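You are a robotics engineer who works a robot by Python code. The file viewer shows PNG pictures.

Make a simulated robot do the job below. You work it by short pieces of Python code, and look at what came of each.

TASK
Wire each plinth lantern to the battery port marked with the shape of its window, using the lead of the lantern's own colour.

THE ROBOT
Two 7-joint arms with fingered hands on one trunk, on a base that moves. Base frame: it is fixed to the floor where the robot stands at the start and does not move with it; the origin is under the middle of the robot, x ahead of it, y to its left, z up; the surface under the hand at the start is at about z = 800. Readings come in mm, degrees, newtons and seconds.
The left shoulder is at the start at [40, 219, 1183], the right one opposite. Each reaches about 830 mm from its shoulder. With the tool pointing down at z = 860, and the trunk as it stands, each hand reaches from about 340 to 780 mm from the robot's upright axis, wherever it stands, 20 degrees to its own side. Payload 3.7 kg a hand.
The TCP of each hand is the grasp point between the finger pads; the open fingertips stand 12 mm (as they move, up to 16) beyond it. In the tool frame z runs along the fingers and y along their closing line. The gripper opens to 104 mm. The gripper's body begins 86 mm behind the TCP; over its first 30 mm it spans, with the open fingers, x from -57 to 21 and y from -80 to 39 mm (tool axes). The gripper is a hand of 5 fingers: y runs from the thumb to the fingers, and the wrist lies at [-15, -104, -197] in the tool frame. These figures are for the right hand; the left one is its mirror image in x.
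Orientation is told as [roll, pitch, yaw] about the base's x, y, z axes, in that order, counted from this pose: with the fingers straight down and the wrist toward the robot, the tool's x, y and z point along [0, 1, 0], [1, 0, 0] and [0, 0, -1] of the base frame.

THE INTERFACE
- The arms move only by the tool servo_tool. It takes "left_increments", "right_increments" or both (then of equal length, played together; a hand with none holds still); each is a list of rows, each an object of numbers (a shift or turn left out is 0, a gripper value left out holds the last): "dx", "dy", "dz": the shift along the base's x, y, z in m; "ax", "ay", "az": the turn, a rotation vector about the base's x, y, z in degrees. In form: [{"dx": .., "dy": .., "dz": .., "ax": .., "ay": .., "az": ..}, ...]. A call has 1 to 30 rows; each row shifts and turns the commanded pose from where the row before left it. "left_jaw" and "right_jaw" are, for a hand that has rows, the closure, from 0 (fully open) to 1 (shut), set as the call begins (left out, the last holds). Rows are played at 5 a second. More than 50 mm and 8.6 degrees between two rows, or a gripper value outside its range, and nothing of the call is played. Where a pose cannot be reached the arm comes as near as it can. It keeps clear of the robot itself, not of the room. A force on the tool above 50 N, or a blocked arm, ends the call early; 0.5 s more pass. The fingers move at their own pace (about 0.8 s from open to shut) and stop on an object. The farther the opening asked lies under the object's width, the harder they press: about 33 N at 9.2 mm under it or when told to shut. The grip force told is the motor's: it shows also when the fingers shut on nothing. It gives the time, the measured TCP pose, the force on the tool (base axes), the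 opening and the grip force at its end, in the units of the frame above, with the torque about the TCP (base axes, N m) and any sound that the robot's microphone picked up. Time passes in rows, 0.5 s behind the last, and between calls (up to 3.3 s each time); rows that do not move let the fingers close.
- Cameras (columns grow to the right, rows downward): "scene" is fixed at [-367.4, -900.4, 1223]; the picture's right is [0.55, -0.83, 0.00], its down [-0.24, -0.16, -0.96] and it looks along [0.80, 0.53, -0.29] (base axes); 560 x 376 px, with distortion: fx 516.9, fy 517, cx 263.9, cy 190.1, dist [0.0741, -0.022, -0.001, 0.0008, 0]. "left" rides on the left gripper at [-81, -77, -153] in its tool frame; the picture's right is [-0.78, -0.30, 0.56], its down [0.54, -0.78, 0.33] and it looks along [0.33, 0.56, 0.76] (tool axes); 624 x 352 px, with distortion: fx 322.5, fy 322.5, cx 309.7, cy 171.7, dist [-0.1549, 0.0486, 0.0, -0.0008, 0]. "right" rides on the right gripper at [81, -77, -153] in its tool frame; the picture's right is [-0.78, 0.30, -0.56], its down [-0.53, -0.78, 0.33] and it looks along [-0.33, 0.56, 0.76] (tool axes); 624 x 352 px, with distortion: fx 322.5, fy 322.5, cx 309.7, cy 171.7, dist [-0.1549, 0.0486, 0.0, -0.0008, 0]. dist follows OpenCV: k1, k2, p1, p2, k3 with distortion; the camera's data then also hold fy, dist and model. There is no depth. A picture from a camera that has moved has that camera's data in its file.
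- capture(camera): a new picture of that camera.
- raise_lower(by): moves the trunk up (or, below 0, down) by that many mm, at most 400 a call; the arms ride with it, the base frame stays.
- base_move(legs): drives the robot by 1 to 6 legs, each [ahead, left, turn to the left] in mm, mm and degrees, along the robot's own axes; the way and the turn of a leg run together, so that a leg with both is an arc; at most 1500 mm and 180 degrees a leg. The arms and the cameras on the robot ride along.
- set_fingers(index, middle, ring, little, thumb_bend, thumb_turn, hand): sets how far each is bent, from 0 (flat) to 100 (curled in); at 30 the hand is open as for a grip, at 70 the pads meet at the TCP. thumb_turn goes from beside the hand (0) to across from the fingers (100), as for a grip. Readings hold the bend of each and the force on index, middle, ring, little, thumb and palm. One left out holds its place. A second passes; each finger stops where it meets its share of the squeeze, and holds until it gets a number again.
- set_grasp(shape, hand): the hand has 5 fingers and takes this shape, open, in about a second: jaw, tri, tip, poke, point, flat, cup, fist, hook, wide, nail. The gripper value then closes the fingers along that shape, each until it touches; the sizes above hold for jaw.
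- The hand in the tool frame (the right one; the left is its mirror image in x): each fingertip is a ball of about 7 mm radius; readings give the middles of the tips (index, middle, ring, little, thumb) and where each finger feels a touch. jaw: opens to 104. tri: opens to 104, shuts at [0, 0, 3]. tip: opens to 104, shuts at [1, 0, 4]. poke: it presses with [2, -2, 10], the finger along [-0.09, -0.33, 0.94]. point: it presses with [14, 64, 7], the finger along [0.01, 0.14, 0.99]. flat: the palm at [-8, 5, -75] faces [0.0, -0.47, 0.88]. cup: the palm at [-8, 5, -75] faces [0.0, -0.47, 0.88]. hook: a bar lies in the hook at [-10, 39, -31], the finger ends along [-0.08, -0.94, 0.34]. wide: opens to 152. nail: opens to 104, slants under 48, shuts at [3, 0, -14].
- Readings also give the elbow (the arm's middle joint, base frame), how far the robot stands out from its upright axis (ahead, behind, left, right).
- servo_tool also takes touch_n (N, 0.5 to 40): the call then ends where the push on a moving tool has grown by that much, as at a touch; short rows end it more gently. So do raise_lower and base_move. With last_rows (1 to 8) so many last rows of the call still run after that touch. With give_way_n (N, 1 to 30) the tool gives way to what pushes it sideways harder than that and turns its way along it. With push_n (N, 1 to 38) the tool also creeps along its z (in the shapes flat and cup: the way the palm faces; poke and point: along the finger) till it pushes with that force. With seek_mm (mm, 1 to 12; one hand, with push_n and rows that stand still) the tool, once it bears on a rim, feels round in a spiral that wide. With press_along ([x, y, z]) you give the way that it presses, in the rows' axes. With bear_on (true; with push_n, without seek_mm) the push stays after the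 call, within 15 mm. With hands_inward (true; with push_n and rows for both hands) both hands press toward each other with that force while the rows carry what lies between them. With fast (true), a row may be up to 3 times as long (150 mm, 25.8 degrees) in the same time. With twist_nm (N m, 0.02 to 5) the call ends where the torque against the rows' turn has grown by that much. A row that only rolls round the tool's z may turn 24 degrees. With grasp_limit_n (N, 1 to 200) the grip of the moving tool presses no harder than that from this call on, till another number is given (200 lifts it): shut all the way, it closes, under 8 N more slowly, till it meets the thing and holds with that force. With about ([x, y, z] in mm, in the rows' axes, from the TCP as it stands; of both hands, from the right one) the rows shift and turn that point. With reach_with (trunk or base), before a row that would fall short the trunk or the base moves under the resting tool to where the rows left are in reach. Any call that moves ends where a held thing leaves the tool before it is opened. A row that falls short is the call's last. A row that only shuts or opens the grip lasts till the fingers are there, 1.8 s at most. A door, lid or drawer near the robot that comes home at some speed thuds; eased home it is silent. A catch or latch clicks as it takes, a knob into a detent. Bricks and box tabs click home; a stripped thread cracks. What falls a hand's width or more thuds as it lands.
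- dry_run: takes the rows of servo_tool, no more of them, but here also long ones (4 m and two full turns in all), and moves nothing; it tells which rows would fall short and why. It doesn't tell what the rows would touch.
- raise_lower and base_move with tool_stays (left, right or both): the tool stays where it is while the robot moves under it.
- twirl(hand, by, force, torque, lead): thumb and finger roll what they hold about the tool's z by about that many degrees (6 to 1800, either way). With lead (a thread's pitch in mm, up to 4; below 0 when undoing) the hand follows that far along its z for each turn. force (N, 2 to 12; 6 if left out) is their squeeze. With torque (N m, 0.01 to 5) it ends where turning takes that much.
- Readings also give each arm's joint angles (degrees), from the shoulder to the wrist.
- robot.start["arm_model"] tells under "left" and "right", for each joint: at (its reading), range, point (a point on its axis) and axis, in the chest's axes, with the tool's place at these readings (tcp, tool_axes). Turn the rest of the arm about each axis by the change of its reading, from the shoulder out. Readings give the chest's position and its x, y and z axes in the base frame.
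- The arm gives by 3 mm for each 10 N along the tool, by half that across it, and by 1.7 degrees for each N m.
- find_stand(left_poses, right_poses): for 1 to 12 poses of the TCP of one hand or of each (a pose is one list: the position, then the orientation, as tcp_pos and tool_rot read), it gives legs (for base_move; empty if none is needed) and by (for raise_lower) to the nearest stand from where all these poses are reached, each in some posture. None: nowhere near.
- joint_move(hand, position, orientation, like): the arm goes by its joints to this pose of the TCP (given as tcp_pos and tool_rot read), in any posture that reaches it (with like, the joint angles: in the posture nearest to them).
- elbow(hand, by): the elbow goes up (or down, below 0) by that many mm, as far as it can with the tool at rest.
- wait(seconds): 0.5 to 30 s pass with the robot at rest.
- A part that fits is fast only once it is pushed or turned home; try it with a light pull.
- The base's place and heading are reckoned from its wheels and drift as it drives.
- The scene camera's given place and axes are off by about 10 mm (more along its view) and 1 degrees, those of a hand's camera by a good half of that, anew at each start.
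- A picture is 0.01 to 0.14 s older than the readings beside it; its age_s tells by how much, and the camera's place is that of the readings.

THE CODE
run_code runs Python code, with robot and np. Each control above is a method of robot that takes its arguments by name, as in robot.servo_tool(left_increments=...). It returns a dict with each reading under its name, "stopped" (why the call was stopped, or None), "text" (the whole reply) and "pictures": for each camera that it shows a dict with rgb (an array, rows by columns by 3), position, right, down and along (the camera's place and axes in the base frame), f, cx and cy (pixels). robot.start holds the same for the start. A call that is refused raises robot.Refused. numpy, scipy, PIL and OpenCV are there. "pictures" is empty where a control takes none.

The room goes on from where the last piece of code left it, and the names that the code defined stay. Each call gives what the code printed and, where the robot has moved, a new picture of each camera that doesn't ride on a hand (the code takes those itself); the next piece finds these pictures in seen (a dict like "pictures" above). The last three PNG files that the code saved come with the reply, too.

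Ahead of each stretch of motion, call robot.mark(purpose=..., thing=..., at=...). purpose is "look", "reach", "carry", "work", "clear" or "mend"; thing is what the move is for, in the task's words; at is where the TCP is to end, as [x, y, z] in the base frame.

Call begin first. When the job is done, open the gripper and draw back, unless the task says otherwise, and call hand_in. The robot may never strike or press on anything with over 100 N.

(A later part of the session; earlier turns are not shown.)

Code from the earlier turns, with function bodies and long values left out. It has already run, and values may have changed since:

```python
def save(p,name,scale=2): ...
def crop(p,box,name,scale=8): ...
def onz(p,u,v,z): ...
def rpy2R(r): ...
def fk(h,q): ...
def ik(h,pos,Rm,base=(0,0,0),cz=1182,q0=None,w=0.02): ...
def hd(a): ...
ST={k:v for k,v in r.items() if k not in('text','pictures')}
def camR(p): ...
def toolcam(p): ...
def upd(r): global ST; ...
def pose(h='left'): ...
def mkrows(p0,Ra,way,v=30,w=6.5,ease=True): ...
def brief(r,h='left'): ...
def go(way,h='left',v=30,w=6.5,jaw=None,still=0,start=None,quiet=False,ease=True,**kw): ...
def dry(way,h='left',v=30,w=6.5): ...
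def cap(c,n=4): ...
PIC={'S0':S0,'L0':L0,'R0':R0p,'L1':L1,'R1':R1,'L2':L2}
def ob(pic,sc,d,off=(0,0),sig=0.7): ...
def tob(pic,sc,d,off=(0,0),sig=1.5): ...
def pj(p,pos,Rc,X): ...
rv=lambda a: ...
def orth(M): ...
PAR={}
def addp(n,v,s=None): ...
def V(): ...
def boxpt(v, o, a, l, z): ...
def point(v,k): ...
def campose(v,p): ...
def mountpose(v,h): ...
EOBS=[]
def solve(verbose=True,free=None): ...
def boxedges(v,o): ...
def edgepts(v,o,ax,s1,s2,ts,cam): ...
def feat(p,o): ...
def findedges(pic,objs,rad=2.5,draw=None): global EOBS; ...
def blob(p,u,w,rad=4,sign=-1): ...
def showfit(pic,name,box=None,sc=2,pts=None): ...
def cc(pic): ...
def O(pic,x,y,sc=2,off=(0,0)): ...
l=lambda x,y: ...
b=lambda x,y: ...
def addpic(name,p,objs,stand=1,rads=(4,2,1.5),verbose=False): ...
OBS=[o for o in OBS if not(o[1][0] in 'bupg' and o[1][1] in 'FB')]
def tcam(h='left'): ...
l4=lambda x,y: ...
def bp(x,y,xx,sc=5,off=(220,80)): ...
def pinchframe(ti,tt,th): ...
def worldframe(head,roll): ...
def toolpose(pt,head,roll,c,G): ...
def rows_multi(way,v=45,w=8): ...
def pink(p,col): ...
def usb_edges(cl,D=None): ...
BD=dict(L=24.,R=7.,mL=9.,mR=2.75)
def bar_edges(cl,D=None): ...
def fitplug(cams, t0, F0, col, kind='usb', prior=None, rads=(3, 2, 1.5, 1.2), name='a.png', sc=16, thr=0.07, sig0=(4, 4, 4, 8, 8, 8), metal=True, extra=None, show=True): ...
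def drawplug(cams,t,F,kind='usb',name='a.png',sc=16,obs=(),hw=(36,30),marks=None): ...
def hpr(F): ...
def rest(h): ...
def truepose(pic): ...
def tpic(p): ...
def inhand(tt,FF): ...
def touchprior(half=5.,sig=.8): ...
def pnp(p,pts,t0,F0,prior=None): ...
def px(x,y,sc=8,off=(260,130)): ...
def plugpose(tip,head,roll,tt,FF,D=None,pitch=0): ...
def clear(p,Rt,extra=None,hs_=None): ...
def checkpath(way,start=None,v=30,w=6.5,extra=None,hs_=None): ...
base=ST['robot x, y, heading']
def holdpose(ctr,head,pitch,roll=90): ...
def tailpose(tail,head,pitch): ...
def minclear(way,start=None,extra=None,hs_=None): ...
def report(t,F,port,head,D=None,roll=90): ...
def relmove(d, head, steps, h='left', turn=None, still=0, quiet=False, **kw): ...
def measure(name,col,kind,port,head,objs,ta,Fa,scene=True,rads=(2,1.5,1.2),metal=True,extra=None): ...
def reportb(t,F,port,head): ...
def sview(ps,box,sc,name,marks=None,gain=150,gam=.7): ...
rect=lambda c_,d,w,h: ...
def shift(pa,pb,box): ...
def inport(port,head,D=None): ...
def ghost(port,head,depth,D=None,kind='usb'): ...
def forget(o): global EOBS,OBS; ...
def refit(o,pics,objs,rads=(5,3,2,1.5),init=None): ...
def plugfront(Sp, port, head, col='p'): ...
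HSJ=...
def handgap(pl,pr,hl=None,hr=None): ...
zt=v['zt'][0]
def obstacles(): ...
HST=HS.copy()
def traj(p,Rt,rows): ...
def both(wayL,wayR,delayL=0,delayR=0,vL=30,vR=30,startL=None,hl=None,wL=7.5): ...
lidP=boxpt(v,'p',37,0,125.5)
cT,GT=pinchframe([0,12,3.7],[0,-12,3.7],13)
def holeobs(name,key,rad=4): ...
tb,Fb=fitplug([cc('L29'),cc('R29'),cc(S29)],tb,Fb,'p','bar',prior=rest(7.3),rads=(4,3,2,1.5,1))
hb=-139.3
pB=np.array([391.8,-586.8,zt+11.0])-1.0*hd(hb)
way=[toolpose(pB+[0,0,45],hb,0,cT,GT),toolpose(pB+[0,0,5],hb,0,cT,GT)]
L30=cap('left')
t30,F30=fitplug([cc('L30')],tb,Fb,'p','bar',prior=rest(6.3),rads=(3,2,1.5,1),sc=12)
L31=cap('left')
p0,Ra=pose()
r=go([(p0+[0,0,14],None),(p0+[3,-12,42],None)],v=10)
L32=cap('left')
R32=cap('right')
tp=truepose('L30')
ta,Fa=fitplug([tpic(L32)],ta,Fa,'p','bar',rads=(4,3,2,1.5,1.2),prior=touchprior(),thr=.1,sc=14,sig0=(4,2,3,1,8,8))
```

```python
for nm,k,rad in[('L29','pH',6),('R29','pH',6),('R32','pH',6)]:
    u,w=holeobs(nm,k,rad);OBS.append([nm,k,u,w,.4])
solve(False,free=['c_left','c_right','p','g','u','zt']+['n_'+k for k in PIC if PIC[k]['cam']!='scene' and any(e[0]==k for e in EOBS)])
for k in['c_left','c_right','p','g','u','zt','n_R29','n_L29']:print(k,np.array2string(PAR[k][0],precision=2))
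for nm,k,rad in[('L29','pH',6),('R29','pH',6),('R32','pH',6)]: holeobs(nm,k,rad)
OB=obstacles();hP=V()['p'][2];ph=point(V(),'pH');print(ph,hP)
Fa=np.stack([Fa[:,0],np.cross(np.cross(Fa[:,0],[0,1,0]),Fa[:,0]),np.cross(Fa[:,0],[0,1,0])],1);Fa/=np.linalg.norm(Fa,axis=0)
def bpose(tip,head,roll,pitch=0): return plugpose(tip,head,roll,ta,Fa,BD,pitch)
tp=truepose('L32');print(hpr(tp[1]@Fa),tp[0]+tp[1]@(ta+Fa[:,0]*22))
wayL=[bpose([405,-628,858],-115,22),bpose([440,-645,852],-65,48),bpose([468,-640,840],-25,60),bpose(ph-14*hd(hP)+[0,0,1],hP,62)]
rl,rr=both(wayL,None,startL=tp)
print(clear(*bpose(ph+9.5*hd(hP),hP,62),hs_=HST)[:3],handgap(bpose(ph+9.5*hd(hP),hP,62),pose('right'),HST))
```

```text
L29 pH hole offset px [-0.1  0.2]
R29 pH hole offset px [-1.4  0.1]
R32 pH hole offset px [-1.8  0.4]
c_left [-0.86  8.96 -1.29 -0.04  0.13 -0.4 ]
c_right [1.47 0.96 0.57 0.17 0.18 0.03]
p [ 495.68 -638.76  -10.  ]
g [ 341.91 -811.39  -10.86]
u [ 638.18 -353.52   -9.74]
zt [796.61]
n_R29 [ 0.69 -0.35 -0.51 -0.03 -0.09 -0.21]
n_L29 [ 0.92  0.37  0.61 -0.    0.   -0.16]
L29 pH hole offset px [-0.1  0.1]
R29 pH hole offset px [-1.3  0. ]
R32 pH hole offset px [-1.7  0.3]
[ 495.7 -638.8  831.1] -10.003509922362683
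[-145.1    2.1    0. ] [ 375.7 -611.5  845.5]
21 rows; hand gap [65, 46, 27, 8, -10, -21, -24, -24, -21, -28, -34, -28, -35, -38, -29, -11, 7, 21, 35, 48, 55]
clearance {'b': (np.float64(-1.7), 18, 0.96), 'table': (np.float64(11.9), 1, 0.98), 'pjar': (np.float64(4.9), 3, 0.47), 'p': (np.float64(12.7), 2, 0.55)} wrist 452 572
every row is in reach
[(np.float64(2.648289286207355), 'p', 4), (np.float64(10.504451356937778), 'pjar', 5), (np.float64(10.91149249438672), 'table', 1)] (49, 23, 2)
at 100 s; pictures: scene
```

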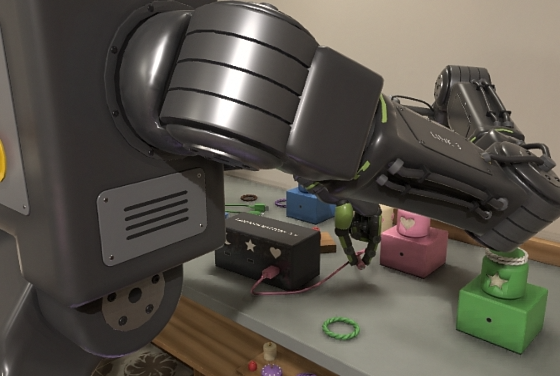

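```python
def leanR(yaw,lean): 
    Rt=rpy2R([0,0,yaw]);return rv(lean*Rt[:,0]*-1)@Rt
print(leanR(75,20)[:,2])
def evalL(way,pr,start):
    T_=traj(*start,mkrows(*start,way,15,5)[0]);g=min(handgap(a_,pr,HST)[0] for a_ in T_);cl={}
    for a_ in T_:
        for d,nm,k in clear(*a_,hs_=HST): cl[nm]=min(cl.get(nm,99),round(d))
    return g,{k:v_ for k,v_ in cl.items() if v_<30}
ways={}
for fr in(45,52):
  ways['A%d'%fr]=[bpose([385,-615,855],-105,0),bpose([410,-615,852],-55,12),bpose([450,-630,842],-22,fr-8),bpose(ph-14*hd(hP)+[0,0,1],hP,fr)]
  ways['B%d'%fr]=[bpose([375,-610,865],-105,5),bpose([395,-600,875],-55,25),bpose([445,-625,858],-22,fr-4),bpose(ph-14*hd(hP)+[0,0,1],hP,fr)]
for yaw,lean in[(35,0),(60,20),(75,15),(75,25),(85,25)]:
    Rt=leanR(yaw,lean);pr=(lidP+[0,0,3]-Rt@[2,-17,12],Rt);q,e,pts=ik('right',*pr,base,1182,ST['right_joint angles'])
    print(yaw,lean,round(e),q.round(),pts[3].round(),(pr[0]+Rt@[81,-77,-153]).round(),[(round(d),nm) for d,nm,k in clear(*pr,hs_=HSJ)[:3]])
    for k,w_ in ways.items(): print('    ',k,evalL(w_,pr,tp))
for k,w_ in ways.items(): print(k);dry(w_)
```

```text
[ 0.1  0.3 -0.9]
35 0 0 [ 65.  17. -49.  65.  60. -70. -12.] [ 203. -808. 1065.] [ 438. -615. 1090.] [(2, 'pjar'), (65, 'p'), (96, 'bottle')]
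     A45 (-30, {'b': 18, 'table': 17, 'p': 26})
     B45 (-36, {'b': 18, 'table': 17, 'p': 26})
     A52 (-16, {'b': 9, 'table': 15, 'p': 26})
     B52 (-36, {'b': 9, 'table': 15, 'p': 26})
60 20 0 [ 57.  18. -33.  59.  84. -69. -55.] [ 184. -813. 1032.] [ 408. -703. 1059.] [(0, 'pjar'), (63, 'p'), (105, 'bottle')]
     A45 (-18, {'b': 18, 'table': 17, 'p': 26})
     B45 (5, {'b': 18, 'table': 17, 'p': 26})
     A52 (-18, {'b': 9, 'table': 15, 'p': 26})
     B52 (8, {'b': 9, 'table': 15, 'p': 26})
75 15 0 [ 67.  11. -33.  38.  85. -83. -73.] [ 221. -778. 1078.] [ 430. -722. 1069.] [(1, 'pjar'), (63, 'p'), (98, 'bottle')]
     A45 (-5, {'b': 18, 'table': 17, 'p': 26})
     B45 (-1, {'b': 18, 'table': 17, 'p': 26})
     A52 (3, {'b': 9, 'table': 15, 'p': 26})
     B52 (15, {'b': 9, 'table': 15, 'p': 26})
75 25 0 [ 64.  11. -27.  36.  90. -83. -79.] [ 214. -783. 1064.] [ 424. -745. 1049.] [(0, 'pjar'), (62, 'p'), (104, 'gjar')]
     A45 (3, {'b': 18, 'table': 17, 'p': 26})
     B45 (6, {'b': 18, 'table': 17, 'p': 26})
     A52 (11, {'b': 9, 'table': 15, 'p': 26})
     B52 (24, {'b': 9, 'table': 15, 'p': 26})
85 25 7 [ 77.   5. -34.   8.  96. -90. -98.] [ 242. -750. 1129.] [ 443. -762. 1049.] [(0, 'pjar'), (62, 'p'), (102, 'gjar')]
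     A45 (2, {'b': 18, 'table': 17, 'p': 26})
     B45 (7, {'b': 18, 'table': 17, 'p': 26})
     A52 (9, {'b': 9, 'table': 15, 'p': 26})
     B52 (24, {'b': 9, 'table': 15, 'p': 26})
A45
24 every row is in reach
left fingertips at the last pose, as now bent (base frame): [[462.0, -622.0, 829.0], [448.0, -590.0, 880.0], [431.0, -587.0, 885.0], [420.0, -584.0, 889.0], [459.0, -636.0, 843.0]]
B45
24 every row is in reach
left fingertips at the last pose, as now bent (base frame): [[461.0, -622.0, 829.0], [448.0, -589.0, 880.0], [431.0, -587.0, 885.0], [419.0, -584.0, 889.0], [459.0, -636.0, 843.0]]
A52
25 every row is in reach
left fingertips at the last pose, as now bent (base frame): [[461.0, -622.0, 827.0], [449.0, -584.0, 875.0], [432.0, -580.0, 880.0], [420.0, -577.0, 883.0], [459.0, -634.0, 844.0]]
B52
24 every row is in reach
left fingertips at the last pose, as now bent (base frame): [[461.0, -623.0, 828.0], [449.0, -584.0, 875.0], [432.0, -581.0, 880.0], [421.0, -578.0, 883.0], [459.0, -634.0, 844.0]]
at 100 s; pictures: scene
```

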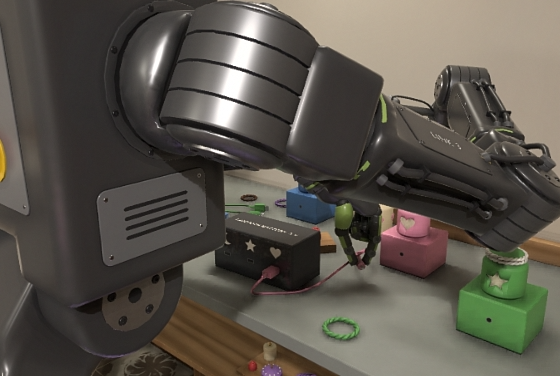

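```python
Rt=leanR(75,25);pr=(np.array([530,-650,929.5])-Rt@[2,-19,11],Rt);pR,RR=pose('right')
wayR=[(pR+[0,0,10],None),(pr[0]+[0,0,7],Rt),pr]
wayL=ways['B52']
rr=mkrows(pR,RR,wayR,12,7)[0];print(len(rr),[handgap(tp,b_,HST)[0] for b_ in traj(pR,RR,rr)]);minclear(wayR,pose('right'),hs_=HSJ)
robot.mark(purpose='reach',thing='pink lantern, to hold it down',at=pr[0].tolist())
r=upd(robot.servo_tool(right_increments=rr));brief(r,'right')
if r['stopped'] is None:
    robot.mark(purpose='carry',thing='pink lead, round plug',at=wayL[-1][0].tolist())
    r=go(wayL,start=tp,v=25,w=7)
    L33=cap('left');R33=cap('right');S33=cap('scene');save(L33,'left.png');save(R33,'right.png')
```

```text
10 [77, 85, 90, 91, 88, 86, 84, 82, 80, 78]
clearance {'pjar': (np.float64(4.3), 4, 0.95)} wrist 620 732
t 102.4 stopped: None
   tcp_pos [535.9, -637.5, 947.4]
   tool_rot [0.1, -25.3, 75.0]
   wrist_force [1.4, 0.3, 0.3]
   moment [-0.02, -0.01, 0.0]
   opening 15.4
   grasp_force 0.2
   finger forces [0.0, 0.0, 0.0, 0.1, 0.0, 0.0]
   fingertips [[5.8, 14.6, 4.2], [-10.2, 15.4, 4.0], [-27.6, 15.2, -0.2], [-43.2, 18.0, -12.0], [0.7, -15.8, 3.4]]
   joint angles [63.9, 14.4, -32.8, 40.4, 95.8, -80.9, -76.8]
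   elbow [208.1, -793.2, 1062.1]
   left_touch [[-0.5, 6.7, 6.0], None, None, None, [2.2, -4.4, 4.9]]
   right joints allow a turn about the tool's z of [190.0, -10.0]
t 106.3 stopped: stopped in row 18 (left hand): the held thing left the tool; the commanded pose is now the measured one
   tcp_pos [390.9, -585.3, 881.7]
   tool_rot [-8.6, 33.0, 53.1]
   wrist_force [0.7, 0.5, 0.1]
   moment [0.03, 0.03, 0.02]
   opening 2.8
   grasp_force 10.8
   finger forces [0.0, 0.0, 0.0, 0.1, 0.0, 0.0]
   fingertips [[-1.7, 4.5, 3.4], [7.9, -3.1, -52.9], [24.8, -5.4, -62.0], [36.0, -7.2, -65.7], [1.0, -4.7, 2.2]]
   joint angles [62.5, 9.4, -69.4, 88.0, 53.6, -100.7, 136.0]
   elbow [295.6, -264.2, 1042.4]
   left joints allow a turn about the tool's z of [110.0, -60.0]
   stopped in row 18 (left hand) the held thing left the tool; the commanded pose is now the measured one
   rows 22 err [-69.1  40.7  43.5] [ 16.5 -10.  -32.7]
at 106 s; pictures: scene, left.png, right.png
```

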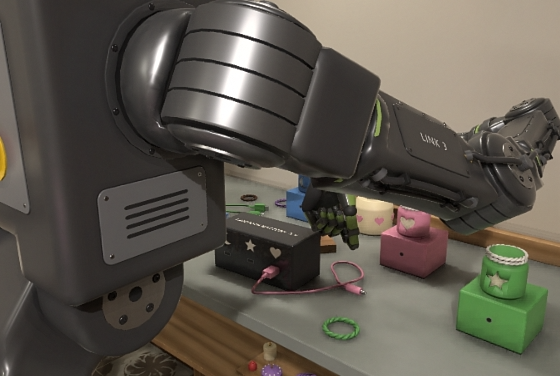

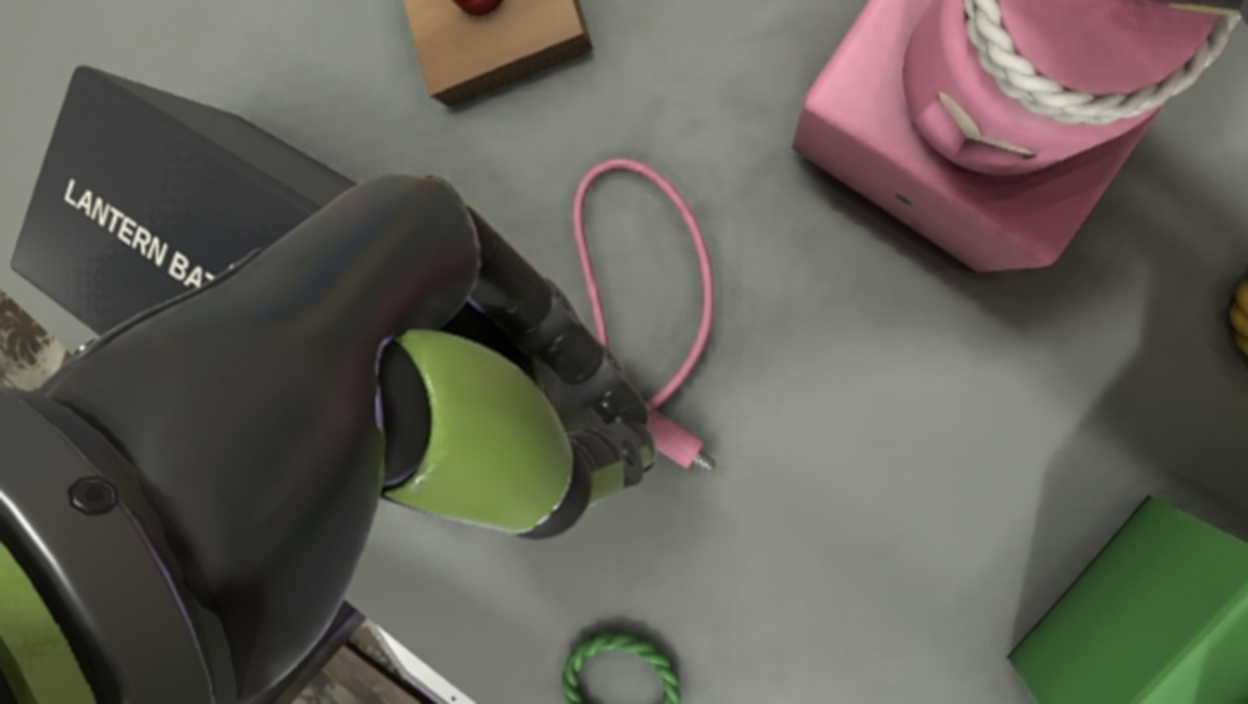

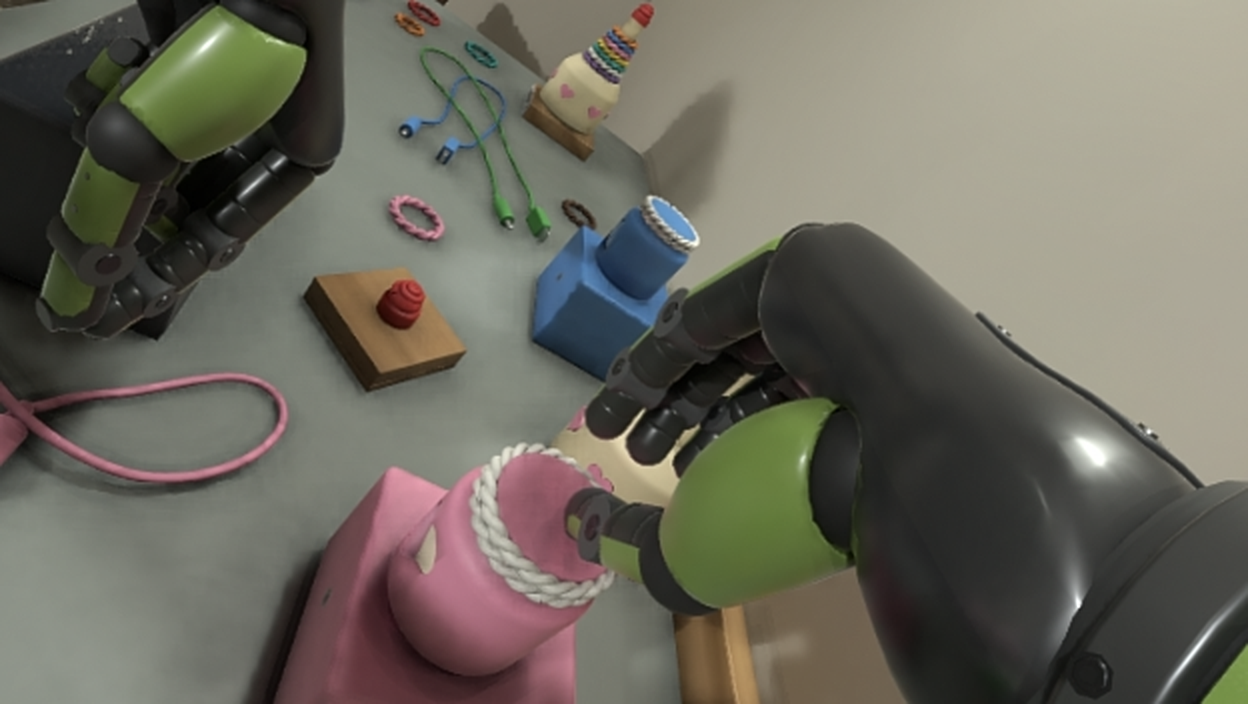

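```python
print(r.get('heard'))
addpic('L33',L33,'bpg');addpic('R33',R33,'up');zt=V()['zt'][0]
A_=onz(*O('L33',697,458),zt+6.3);B_=onz(*O('L33',655,428),zt+6.3);hh=np.degrees(np.arctan2(*(A_-B_)[1::-1]));print(A_,B_,hh)
tb,Fb=fitplug([cc('L33'),cc(S33)],A_-12.7*hd(hh),worldframe(hh,0),'p','bar',rads=(3,2,1.5,1),sig0=(4,4,4,1,8,8));print(tb,hpr(Fb))
crop(S33,(305,245,385,310),'b.png',16)
for th in(5,10):
    cN,GN=pinchframe([-3,12,-12],[-3,-12,-12],th);print(th,clear(*toolpose([tb[0],tb[1],zt+9],hpr(Fb)[0],0,cN,GN),hs_=HST[2:4].tolist() and HST[5:])[:3])
```

```text
None
L33 [ 1.21 -2.06 -0.28 -0.04  0.06 -0.07] 95
R33 [-0.91 -1.56  0.51 -0.12 -0.04 -0.3 ] 60
[ 374.7 -612.5  802.9] [ 378.5 -591.8  802.9] -100.32629819856041
fit [-1.6 -0.   0.8  0.   3.8  2.4] sd [0.19 0.09 0.25 1.   1.96 0.76] n 50 cost 11.8
[ 377.2 -598.4  803.7] [-97.9  -3.8  -0.1]
5 [(np.float64(0.22331156412406017), 'table', 0), (np.float64(16.162678082298747), 'b', 15), (np.float64(89.49947977900035), 'p', 9)]
10 [(np.float64(-0.08171352095200746), 'table', 0), (np.float64(6.681374397885371), 'b', 15), (np.float64(89.60431653042389), 'p', 9)]
at 106 s; pictures: a.png, b.png
```

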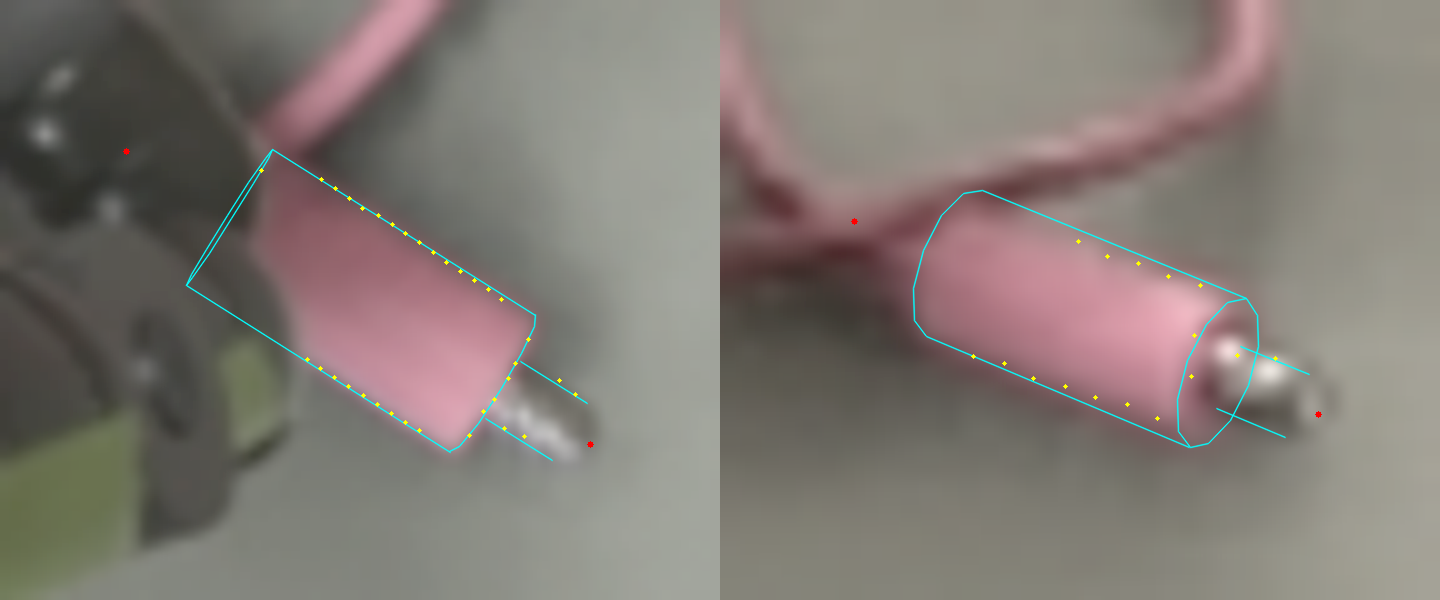

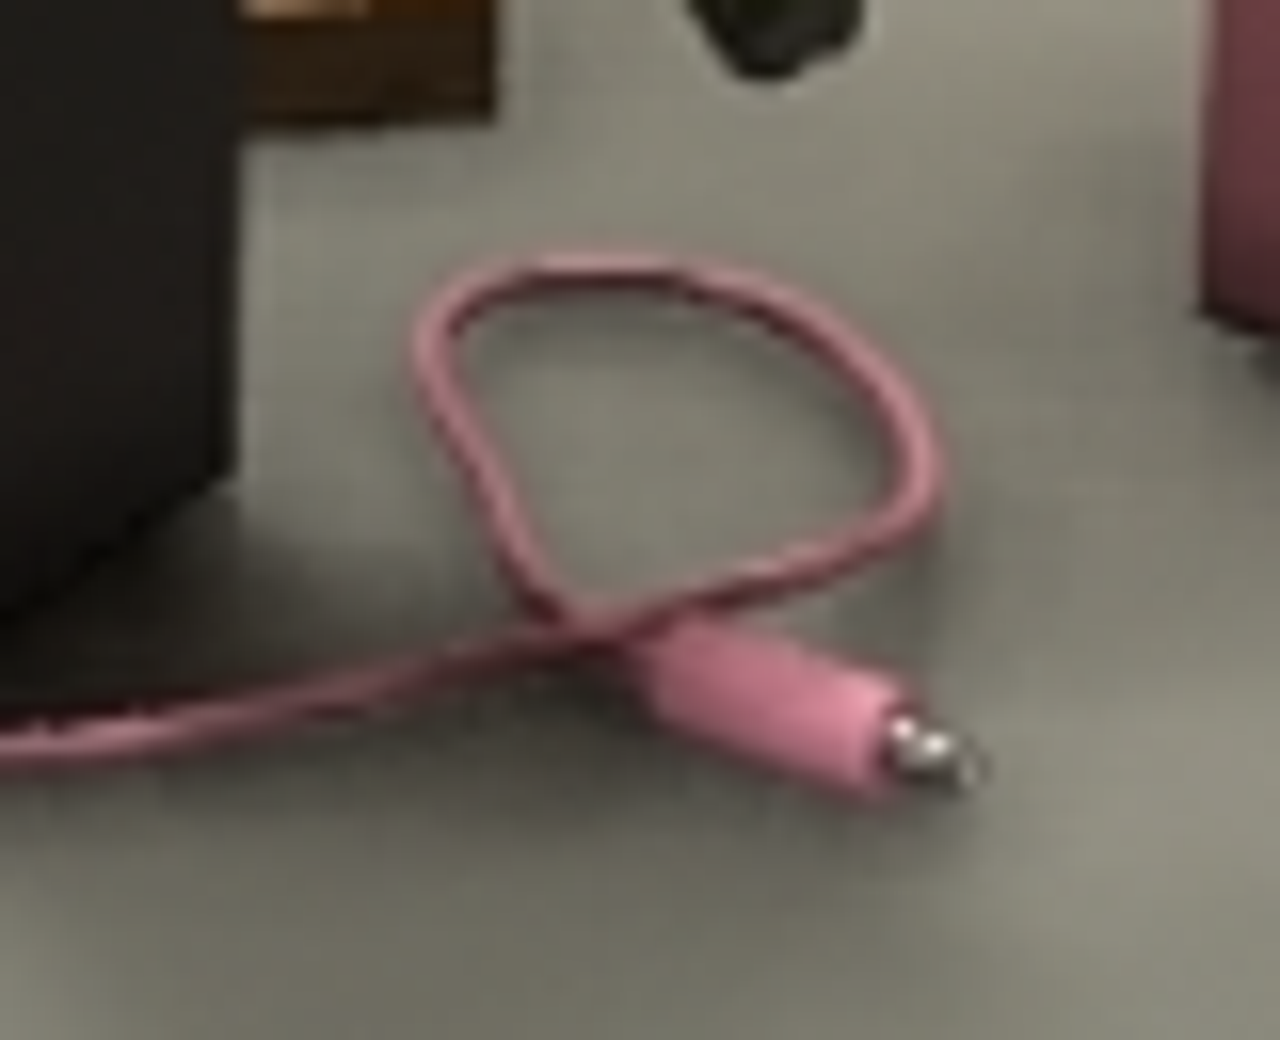

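```python
hb=-98.0;cN,GN=pinchframe([-2,12,-8],[-2,-12,-8],7)
pB=np.array([377.2,-598.6,zt+9])
way=[toolpose(pB+[0,0,48],hb,0,cN,GN)]
rl,rr=both(way,None,startL=truepose('L33'),hl=HST)
robot.mark(purpose='mend',thing='pink lead, round plug',at=toolpose(pB,hb,0,cN,GN)[0].tolist())
r=go(way,start=truepose('L33'),w=7.5,jaw=0.6,quiet=True);print(r['stopped'])
r=upd(robot.set_grasp(shape='nail',hand='left'));brief(r)
L34=cap('left');addpic('L34',L34,'pg');save(L34,'left.png')
```

```text
11 rows; hand gap [46, 53, 55, 49, 47, 50, 57, 68, 81, 96, 105]
clearance {'b': (np.float64(12.7), 12, 0.4), 'table': (np.float64(35.5), 4, 0.96)} wrist 424 471
every row is in reach
None
t 109.8 stopped: None
   tcp_pos [376.0, -595.4, 847.1]
   tool_rot [-7.0, -0.3, -8.4]
   wrist_force [0.3, -0.1, -0.4]
   moment [-0.02, 0.01, 0.01]
   opening 92.6
   grasp_force 0.1
   finger forces [0.0, 0.0, 0.1, 0.1, 0.1, 0.0]
   fingertips [[0.6, 57.7, 1.8], [9.4, -4.3, -48.2], [25.0, -7.6, -55.3], [35.8, -7.7, -60.9], [0.5, -59.3, 1.8]]
   joint angles [69.7, 12.3, -95.1, 101.4, 30.4, -81.7, 98.9]
   elbow [304.6, -251.3, 1078.1]
L34 [-0.01 -0.75  0.27 -0.29  0.14 -0.12] 55
at 110 s; pictures: scene, left.png
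```

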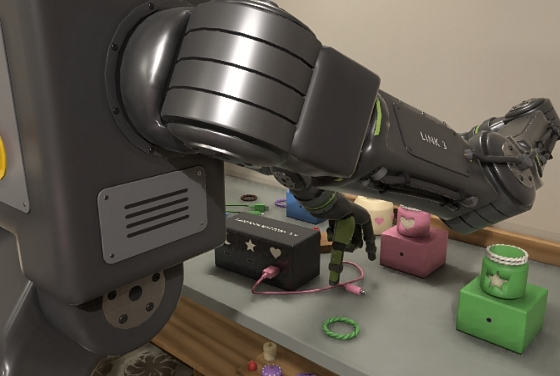

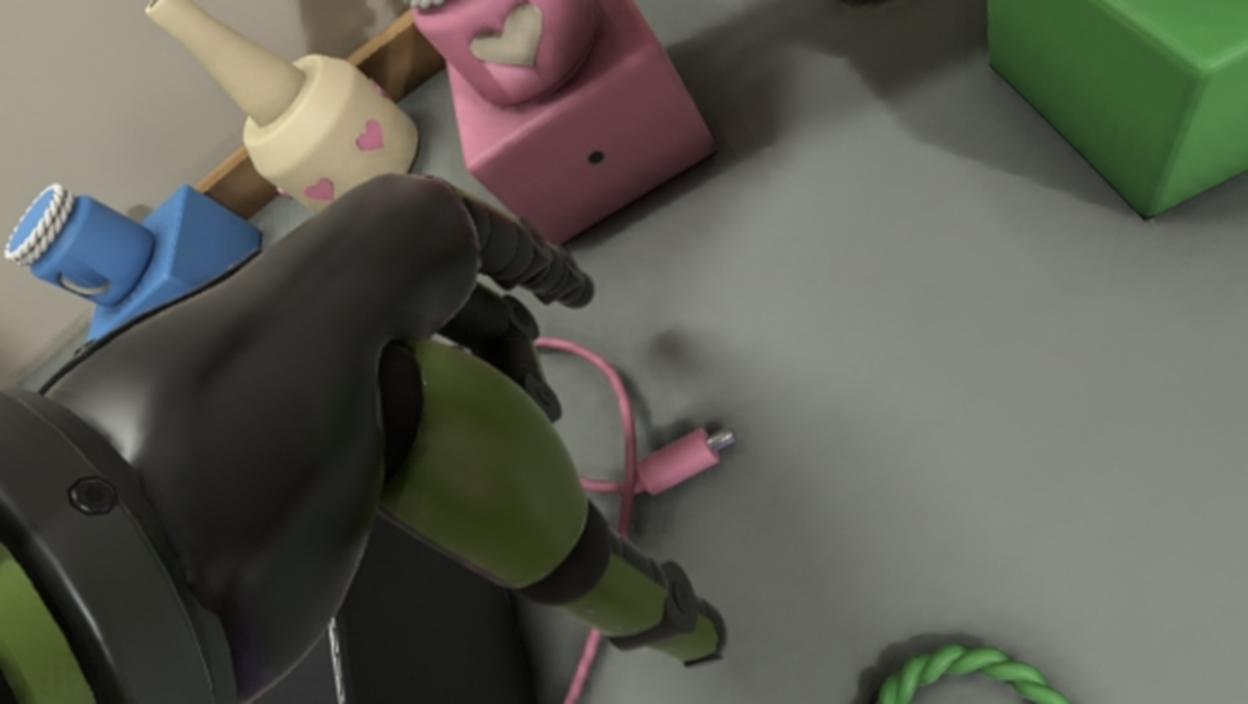

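```python
tb,Fb=fitplug([cc('L34'),cc('L33'),cc(S33)],tb,Fb,'p','bar',rads=(2,1.5,1),sig0=(4,4,4,1,8,3),show=False);print(tb,hpr(Fb));hb=hpr(Fb)[0]
for u in[(625,530),(629,490),(631,460),(628,420),(612,375),(580,348)]: print(worldframe(hb,0).T@(onz(*O('L34',*u),zt+11)-tb))
r=go([toolpose(np.r_[tb[:2],zt+9+30],hb,0,cN,GN)],start=truepose('L34'),v=8,jaw=0.78,still=2)
L35=cap('left');addpic('L35',L35,'pg');crop(L35,(230,100,400,300),'b.png',7)
tp=truepose('L35');print('tips in plug frame',[(worldframe(hb,0).T@(tp[0]+tp[1]@np.array(ST['left_fingertips'][i])-tb)) for i in(0,4)])
```

```text
fit [ 0.4 -0.2 -0.7 -0.  -3.   0.7] sd [0.1  0.05 0.12 1.   0.9  0.4 ] n 97 cost 21.3
[ 377.  -598.7  803. ] [-97.3  -0.8  -0.1]
[-24.6 -15.1   4.6]
[-18.4  -2.9   4.6]
[-14.    6.8   4.6]
[-9.8 21.3  4.6]
[-9.4 41.4  4.6]
[-17.9  60.    4.6]
t 113.8 stopped: None
   tcp_pos [376.1, -595.8, 829.6]
   tool_rot [-6.8, -0.2, -7.1]
   wrist_force [0.5, 0.1, -0.1]
   moment [-0.01, 0.02, 0.03]
   opening 25.4
   grasp_force 10.3
   finger forces [0.0, 0.0, 0.0, 0.0, 0.0, 0.0]
   fingertips [[-3.4, 17.6, -14.2], [8.9, -3.1, -47.0], [25.2, -7.8, -55.7], [35.6, -7.7, -62.1], [-2.4, -21.7, -14.9]]
   joint angles [67.8, 11.5, -95.8, 99.2, 28.6, -81.0, 99.9]
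   elbow [301.2, -254.3, 1063.7]
   left_mean force [-0.31, -0.29, -0.17]
   right_mean force [0.25, 0.07, 0.04]
   left joints allow a turn about the tool's z of [70.0, -120.0]
   rows 6 err [-1.   1.9  2.2] [ 0.2 -0.2  0.2]
L35 [ 0.89 -0.78  0.12 -0.33  0.1  -0.12] 47
tips in plug frame [array([ 0.8, 17.6, 39. ]), array([ -0.2, -21.7,  39.5])]
at 114 s; pictures: scene, b.png
```

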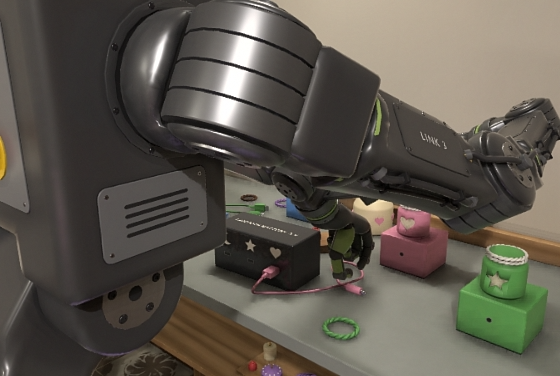

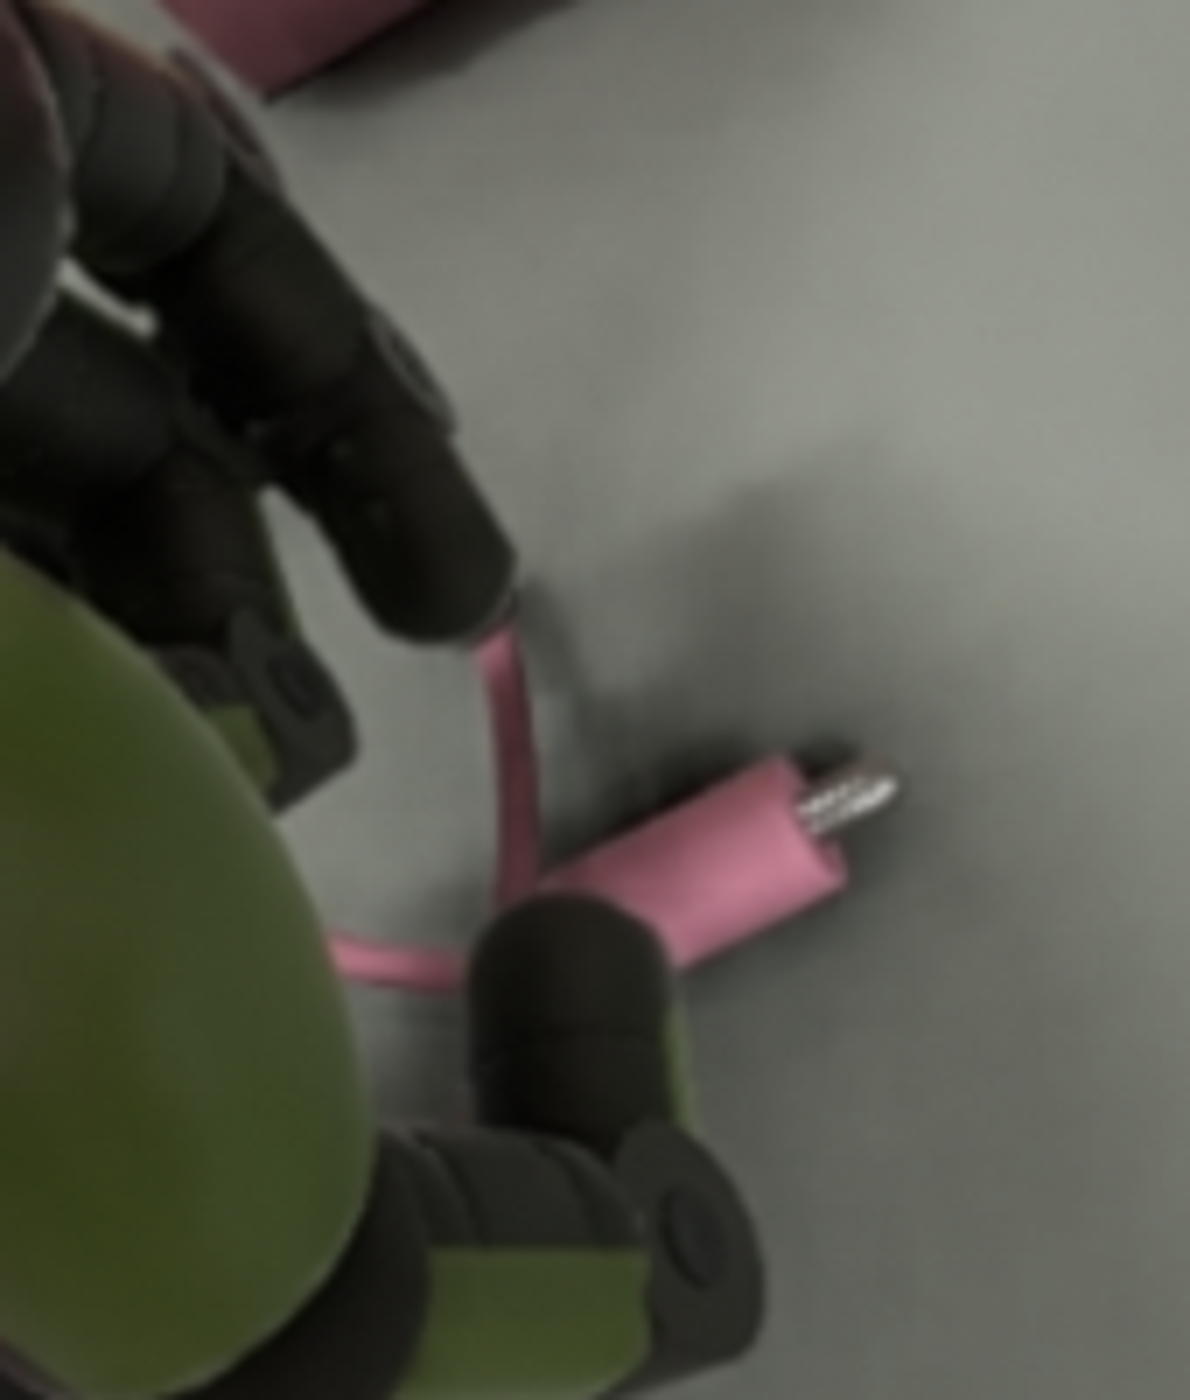

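```python
r=relmove([[-.5,2,-28]],hb,[4],quiet=True)
r=relmove([[0,0,-13]],hb,[7],touch_n=2.5,quiet=True);print(r['stopped'],r['left_tcp_pos'],r['left_wrist_force'],r['left_finger forces'],r.get('left_touch'))
L36=cap('left');crop(L36,(230,100,400,300),'a.png',6)
ok=r['stopped'] is not None and r['left_tcp_pos'][2]<797
if ok:
    r=upd(robot.servo_tool(left_increments=[dict(dx=0.)]*7,left_jaw=1.0,grasp_limit_n=6,push_n=3));brief(r)
    L37=cap('left');crop(L37,(230,100,400,300),'b.png',6)
```

```text
stopped in row 7 (left hand): the force on the tool changed by as much as was asked; the commanded pose now lies on the row's line, as far along as the tool got [378.9, -596.5, 792.6] [0.0, 0.4, 0.4] [0.4, 0.0, 0.0, 0.0, 0.1, 0.1] [[-1.8, 18.0, -6.8], None, None, None, None]
t 119.2 stopped: None
   tcp_pos [378.4, -596.4, 792.2]
   tool_rot [-6.8, -0.1, -7.0]
   wrist_force [-0.1, -0.4, 3.1]
   moment [0.01, 0.0, 0.0]
   opening 7.7
   grasp_force 5.8
   finger forces [7.7, 0.0, 0.1, 0.0, 8.3, 0.0]
   fingertips [[-3.9, 9.7, -14.2], [9.1, -3.0, -57.4], [25.3, -5.7, -65.8], [36.8, -6.2, -69.5], [-2.8, -12.9, -15.8]]
   joint angles [64.9, 10.8, -98.4, 94.7, 25.4, -76.7, 100.7]
   elbow [297.2, -259.1, 1046.9]
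   left_mean force [-0.22, 0.0, 2.8]
   left_touch [[-3.2, 5.6, -13.0], None, None, None, [-2.1, -7.8, -13.2]]
   right_mean force [-0.17, -0.1, 0.0]
   left joints allow a turn about the tool's z of [80.0, -90.0]
at 119 s; pictures: scene, a.png, b.png
```

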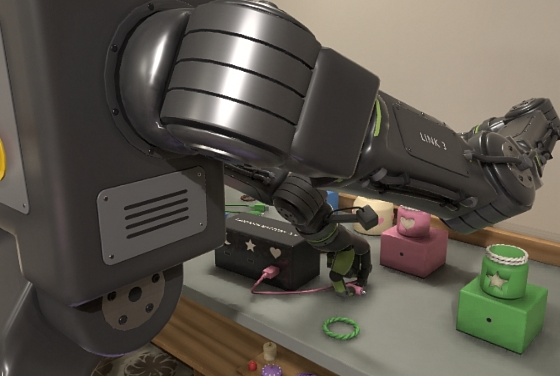

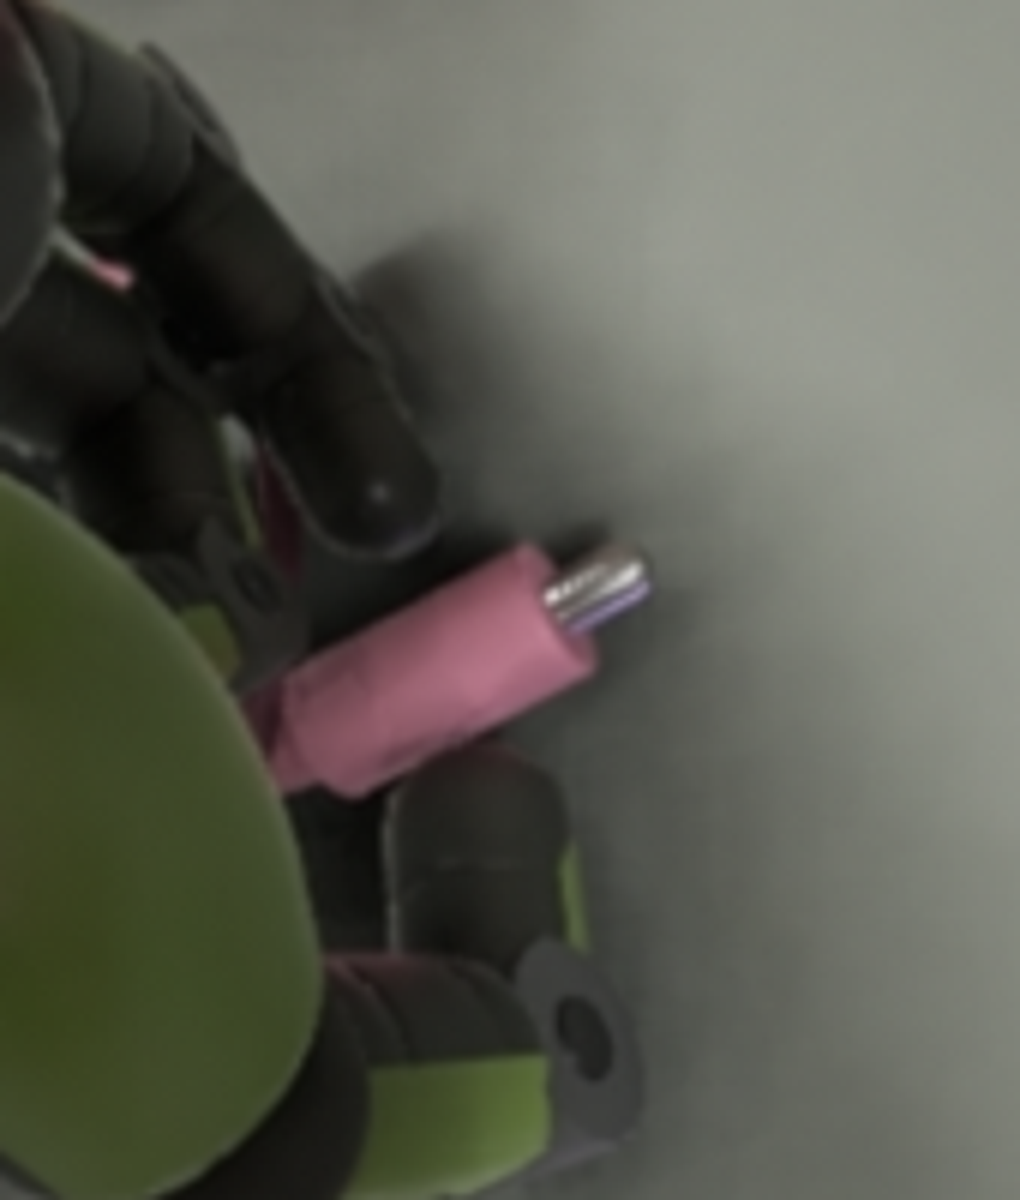

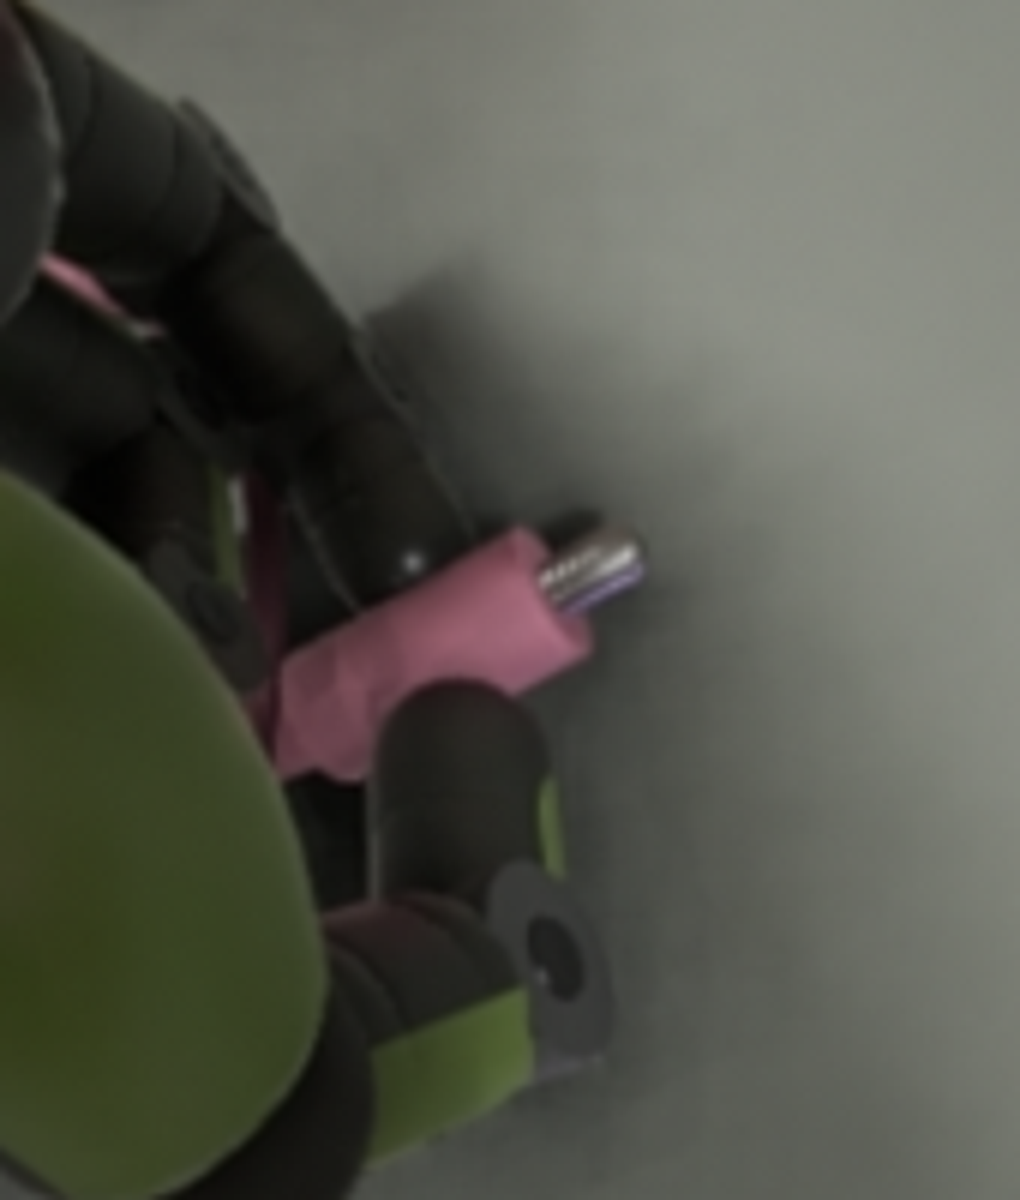

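```python
robot.mark(purpose='carry',thing='pink lead, round plug',at=[468,-636,822])
p0,Ra=pose()
r=go([(p0+[0,0,16],None),(p0+[4,-6,42],None)],v=8)
L38=cap('left');addpic('L38',L38,'pg')
tp=truepose('L35');ta=np.array([-2,-1,-13.]);Fa=tp[1].T@worldframe(hb,0)
ta,Fa=fitplug([tpic(L38)],ta,Fa,'p','bar',rads=(4,3,2,1.5,1.2),prior=touchprior(),thr=.1,sc=13,sig0=(4,2,3,1,8,8));inhand(ta,Fa)
```

```text
t 120.9 stopped: None
   tcp_pos [381.5, -602.1, 832.5]
   tool_rot [-6.8, -0.1, -7.0]
   wrist_force [0.3, 0.0, -0.7]
   moment [0.0, 0.04, 0.03]
   opening 7.5
   grasp_force 5.9
   finger forces [5.9, 0.0, 0.0, 0.0, 6.1, 0.0]
   fingertips [[-3.6, 9.6, -13.5], [9.5, -2.8, -57.8], [25.1, -4.3, -65.4], [37.3, -4.6, -71.3], [-2.4, -14.2, -15.1]]
   joint angles [68.0, 10.6, -94.8, 97.4, 29.4, -80.8, 98.4]
   elbow [303.2, -260.3, 1067.1]
   left_touch [[-3.6, 5.6, -12.8], None, None, None, [-2.7, -7.8, -14.1]]
   left joints allow a turn about the tool's z of [60.0, -110.0]
   rows 7 err [-0.9  0.3 -1.7] [0. 0. 0.]
L38 [ 0.66 -0.8  -1.09 -0.04  0.17 -0.19] 49
fit [ 0.5  1.2 -2.8  0.1 -1.8  1. ] sd [0.21 0.34 0.57 1.   0.7  0.5 ] n 49 cost 9.5
centre [ -2.2   0.1 -10.1] axis [-0.995  0.016  0.094] n [ 0.016  1.    -0.003]
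tips in plug frame [array([1.3, 9.4, 3.5]), array([ -0.5, -14.3,   5. ])]
touch in plug frame [array([1.3, 5.4, 2.8]), array([ 0. , -7.9,  4. ])]
at 121 s; pictures: scene, a.png
```

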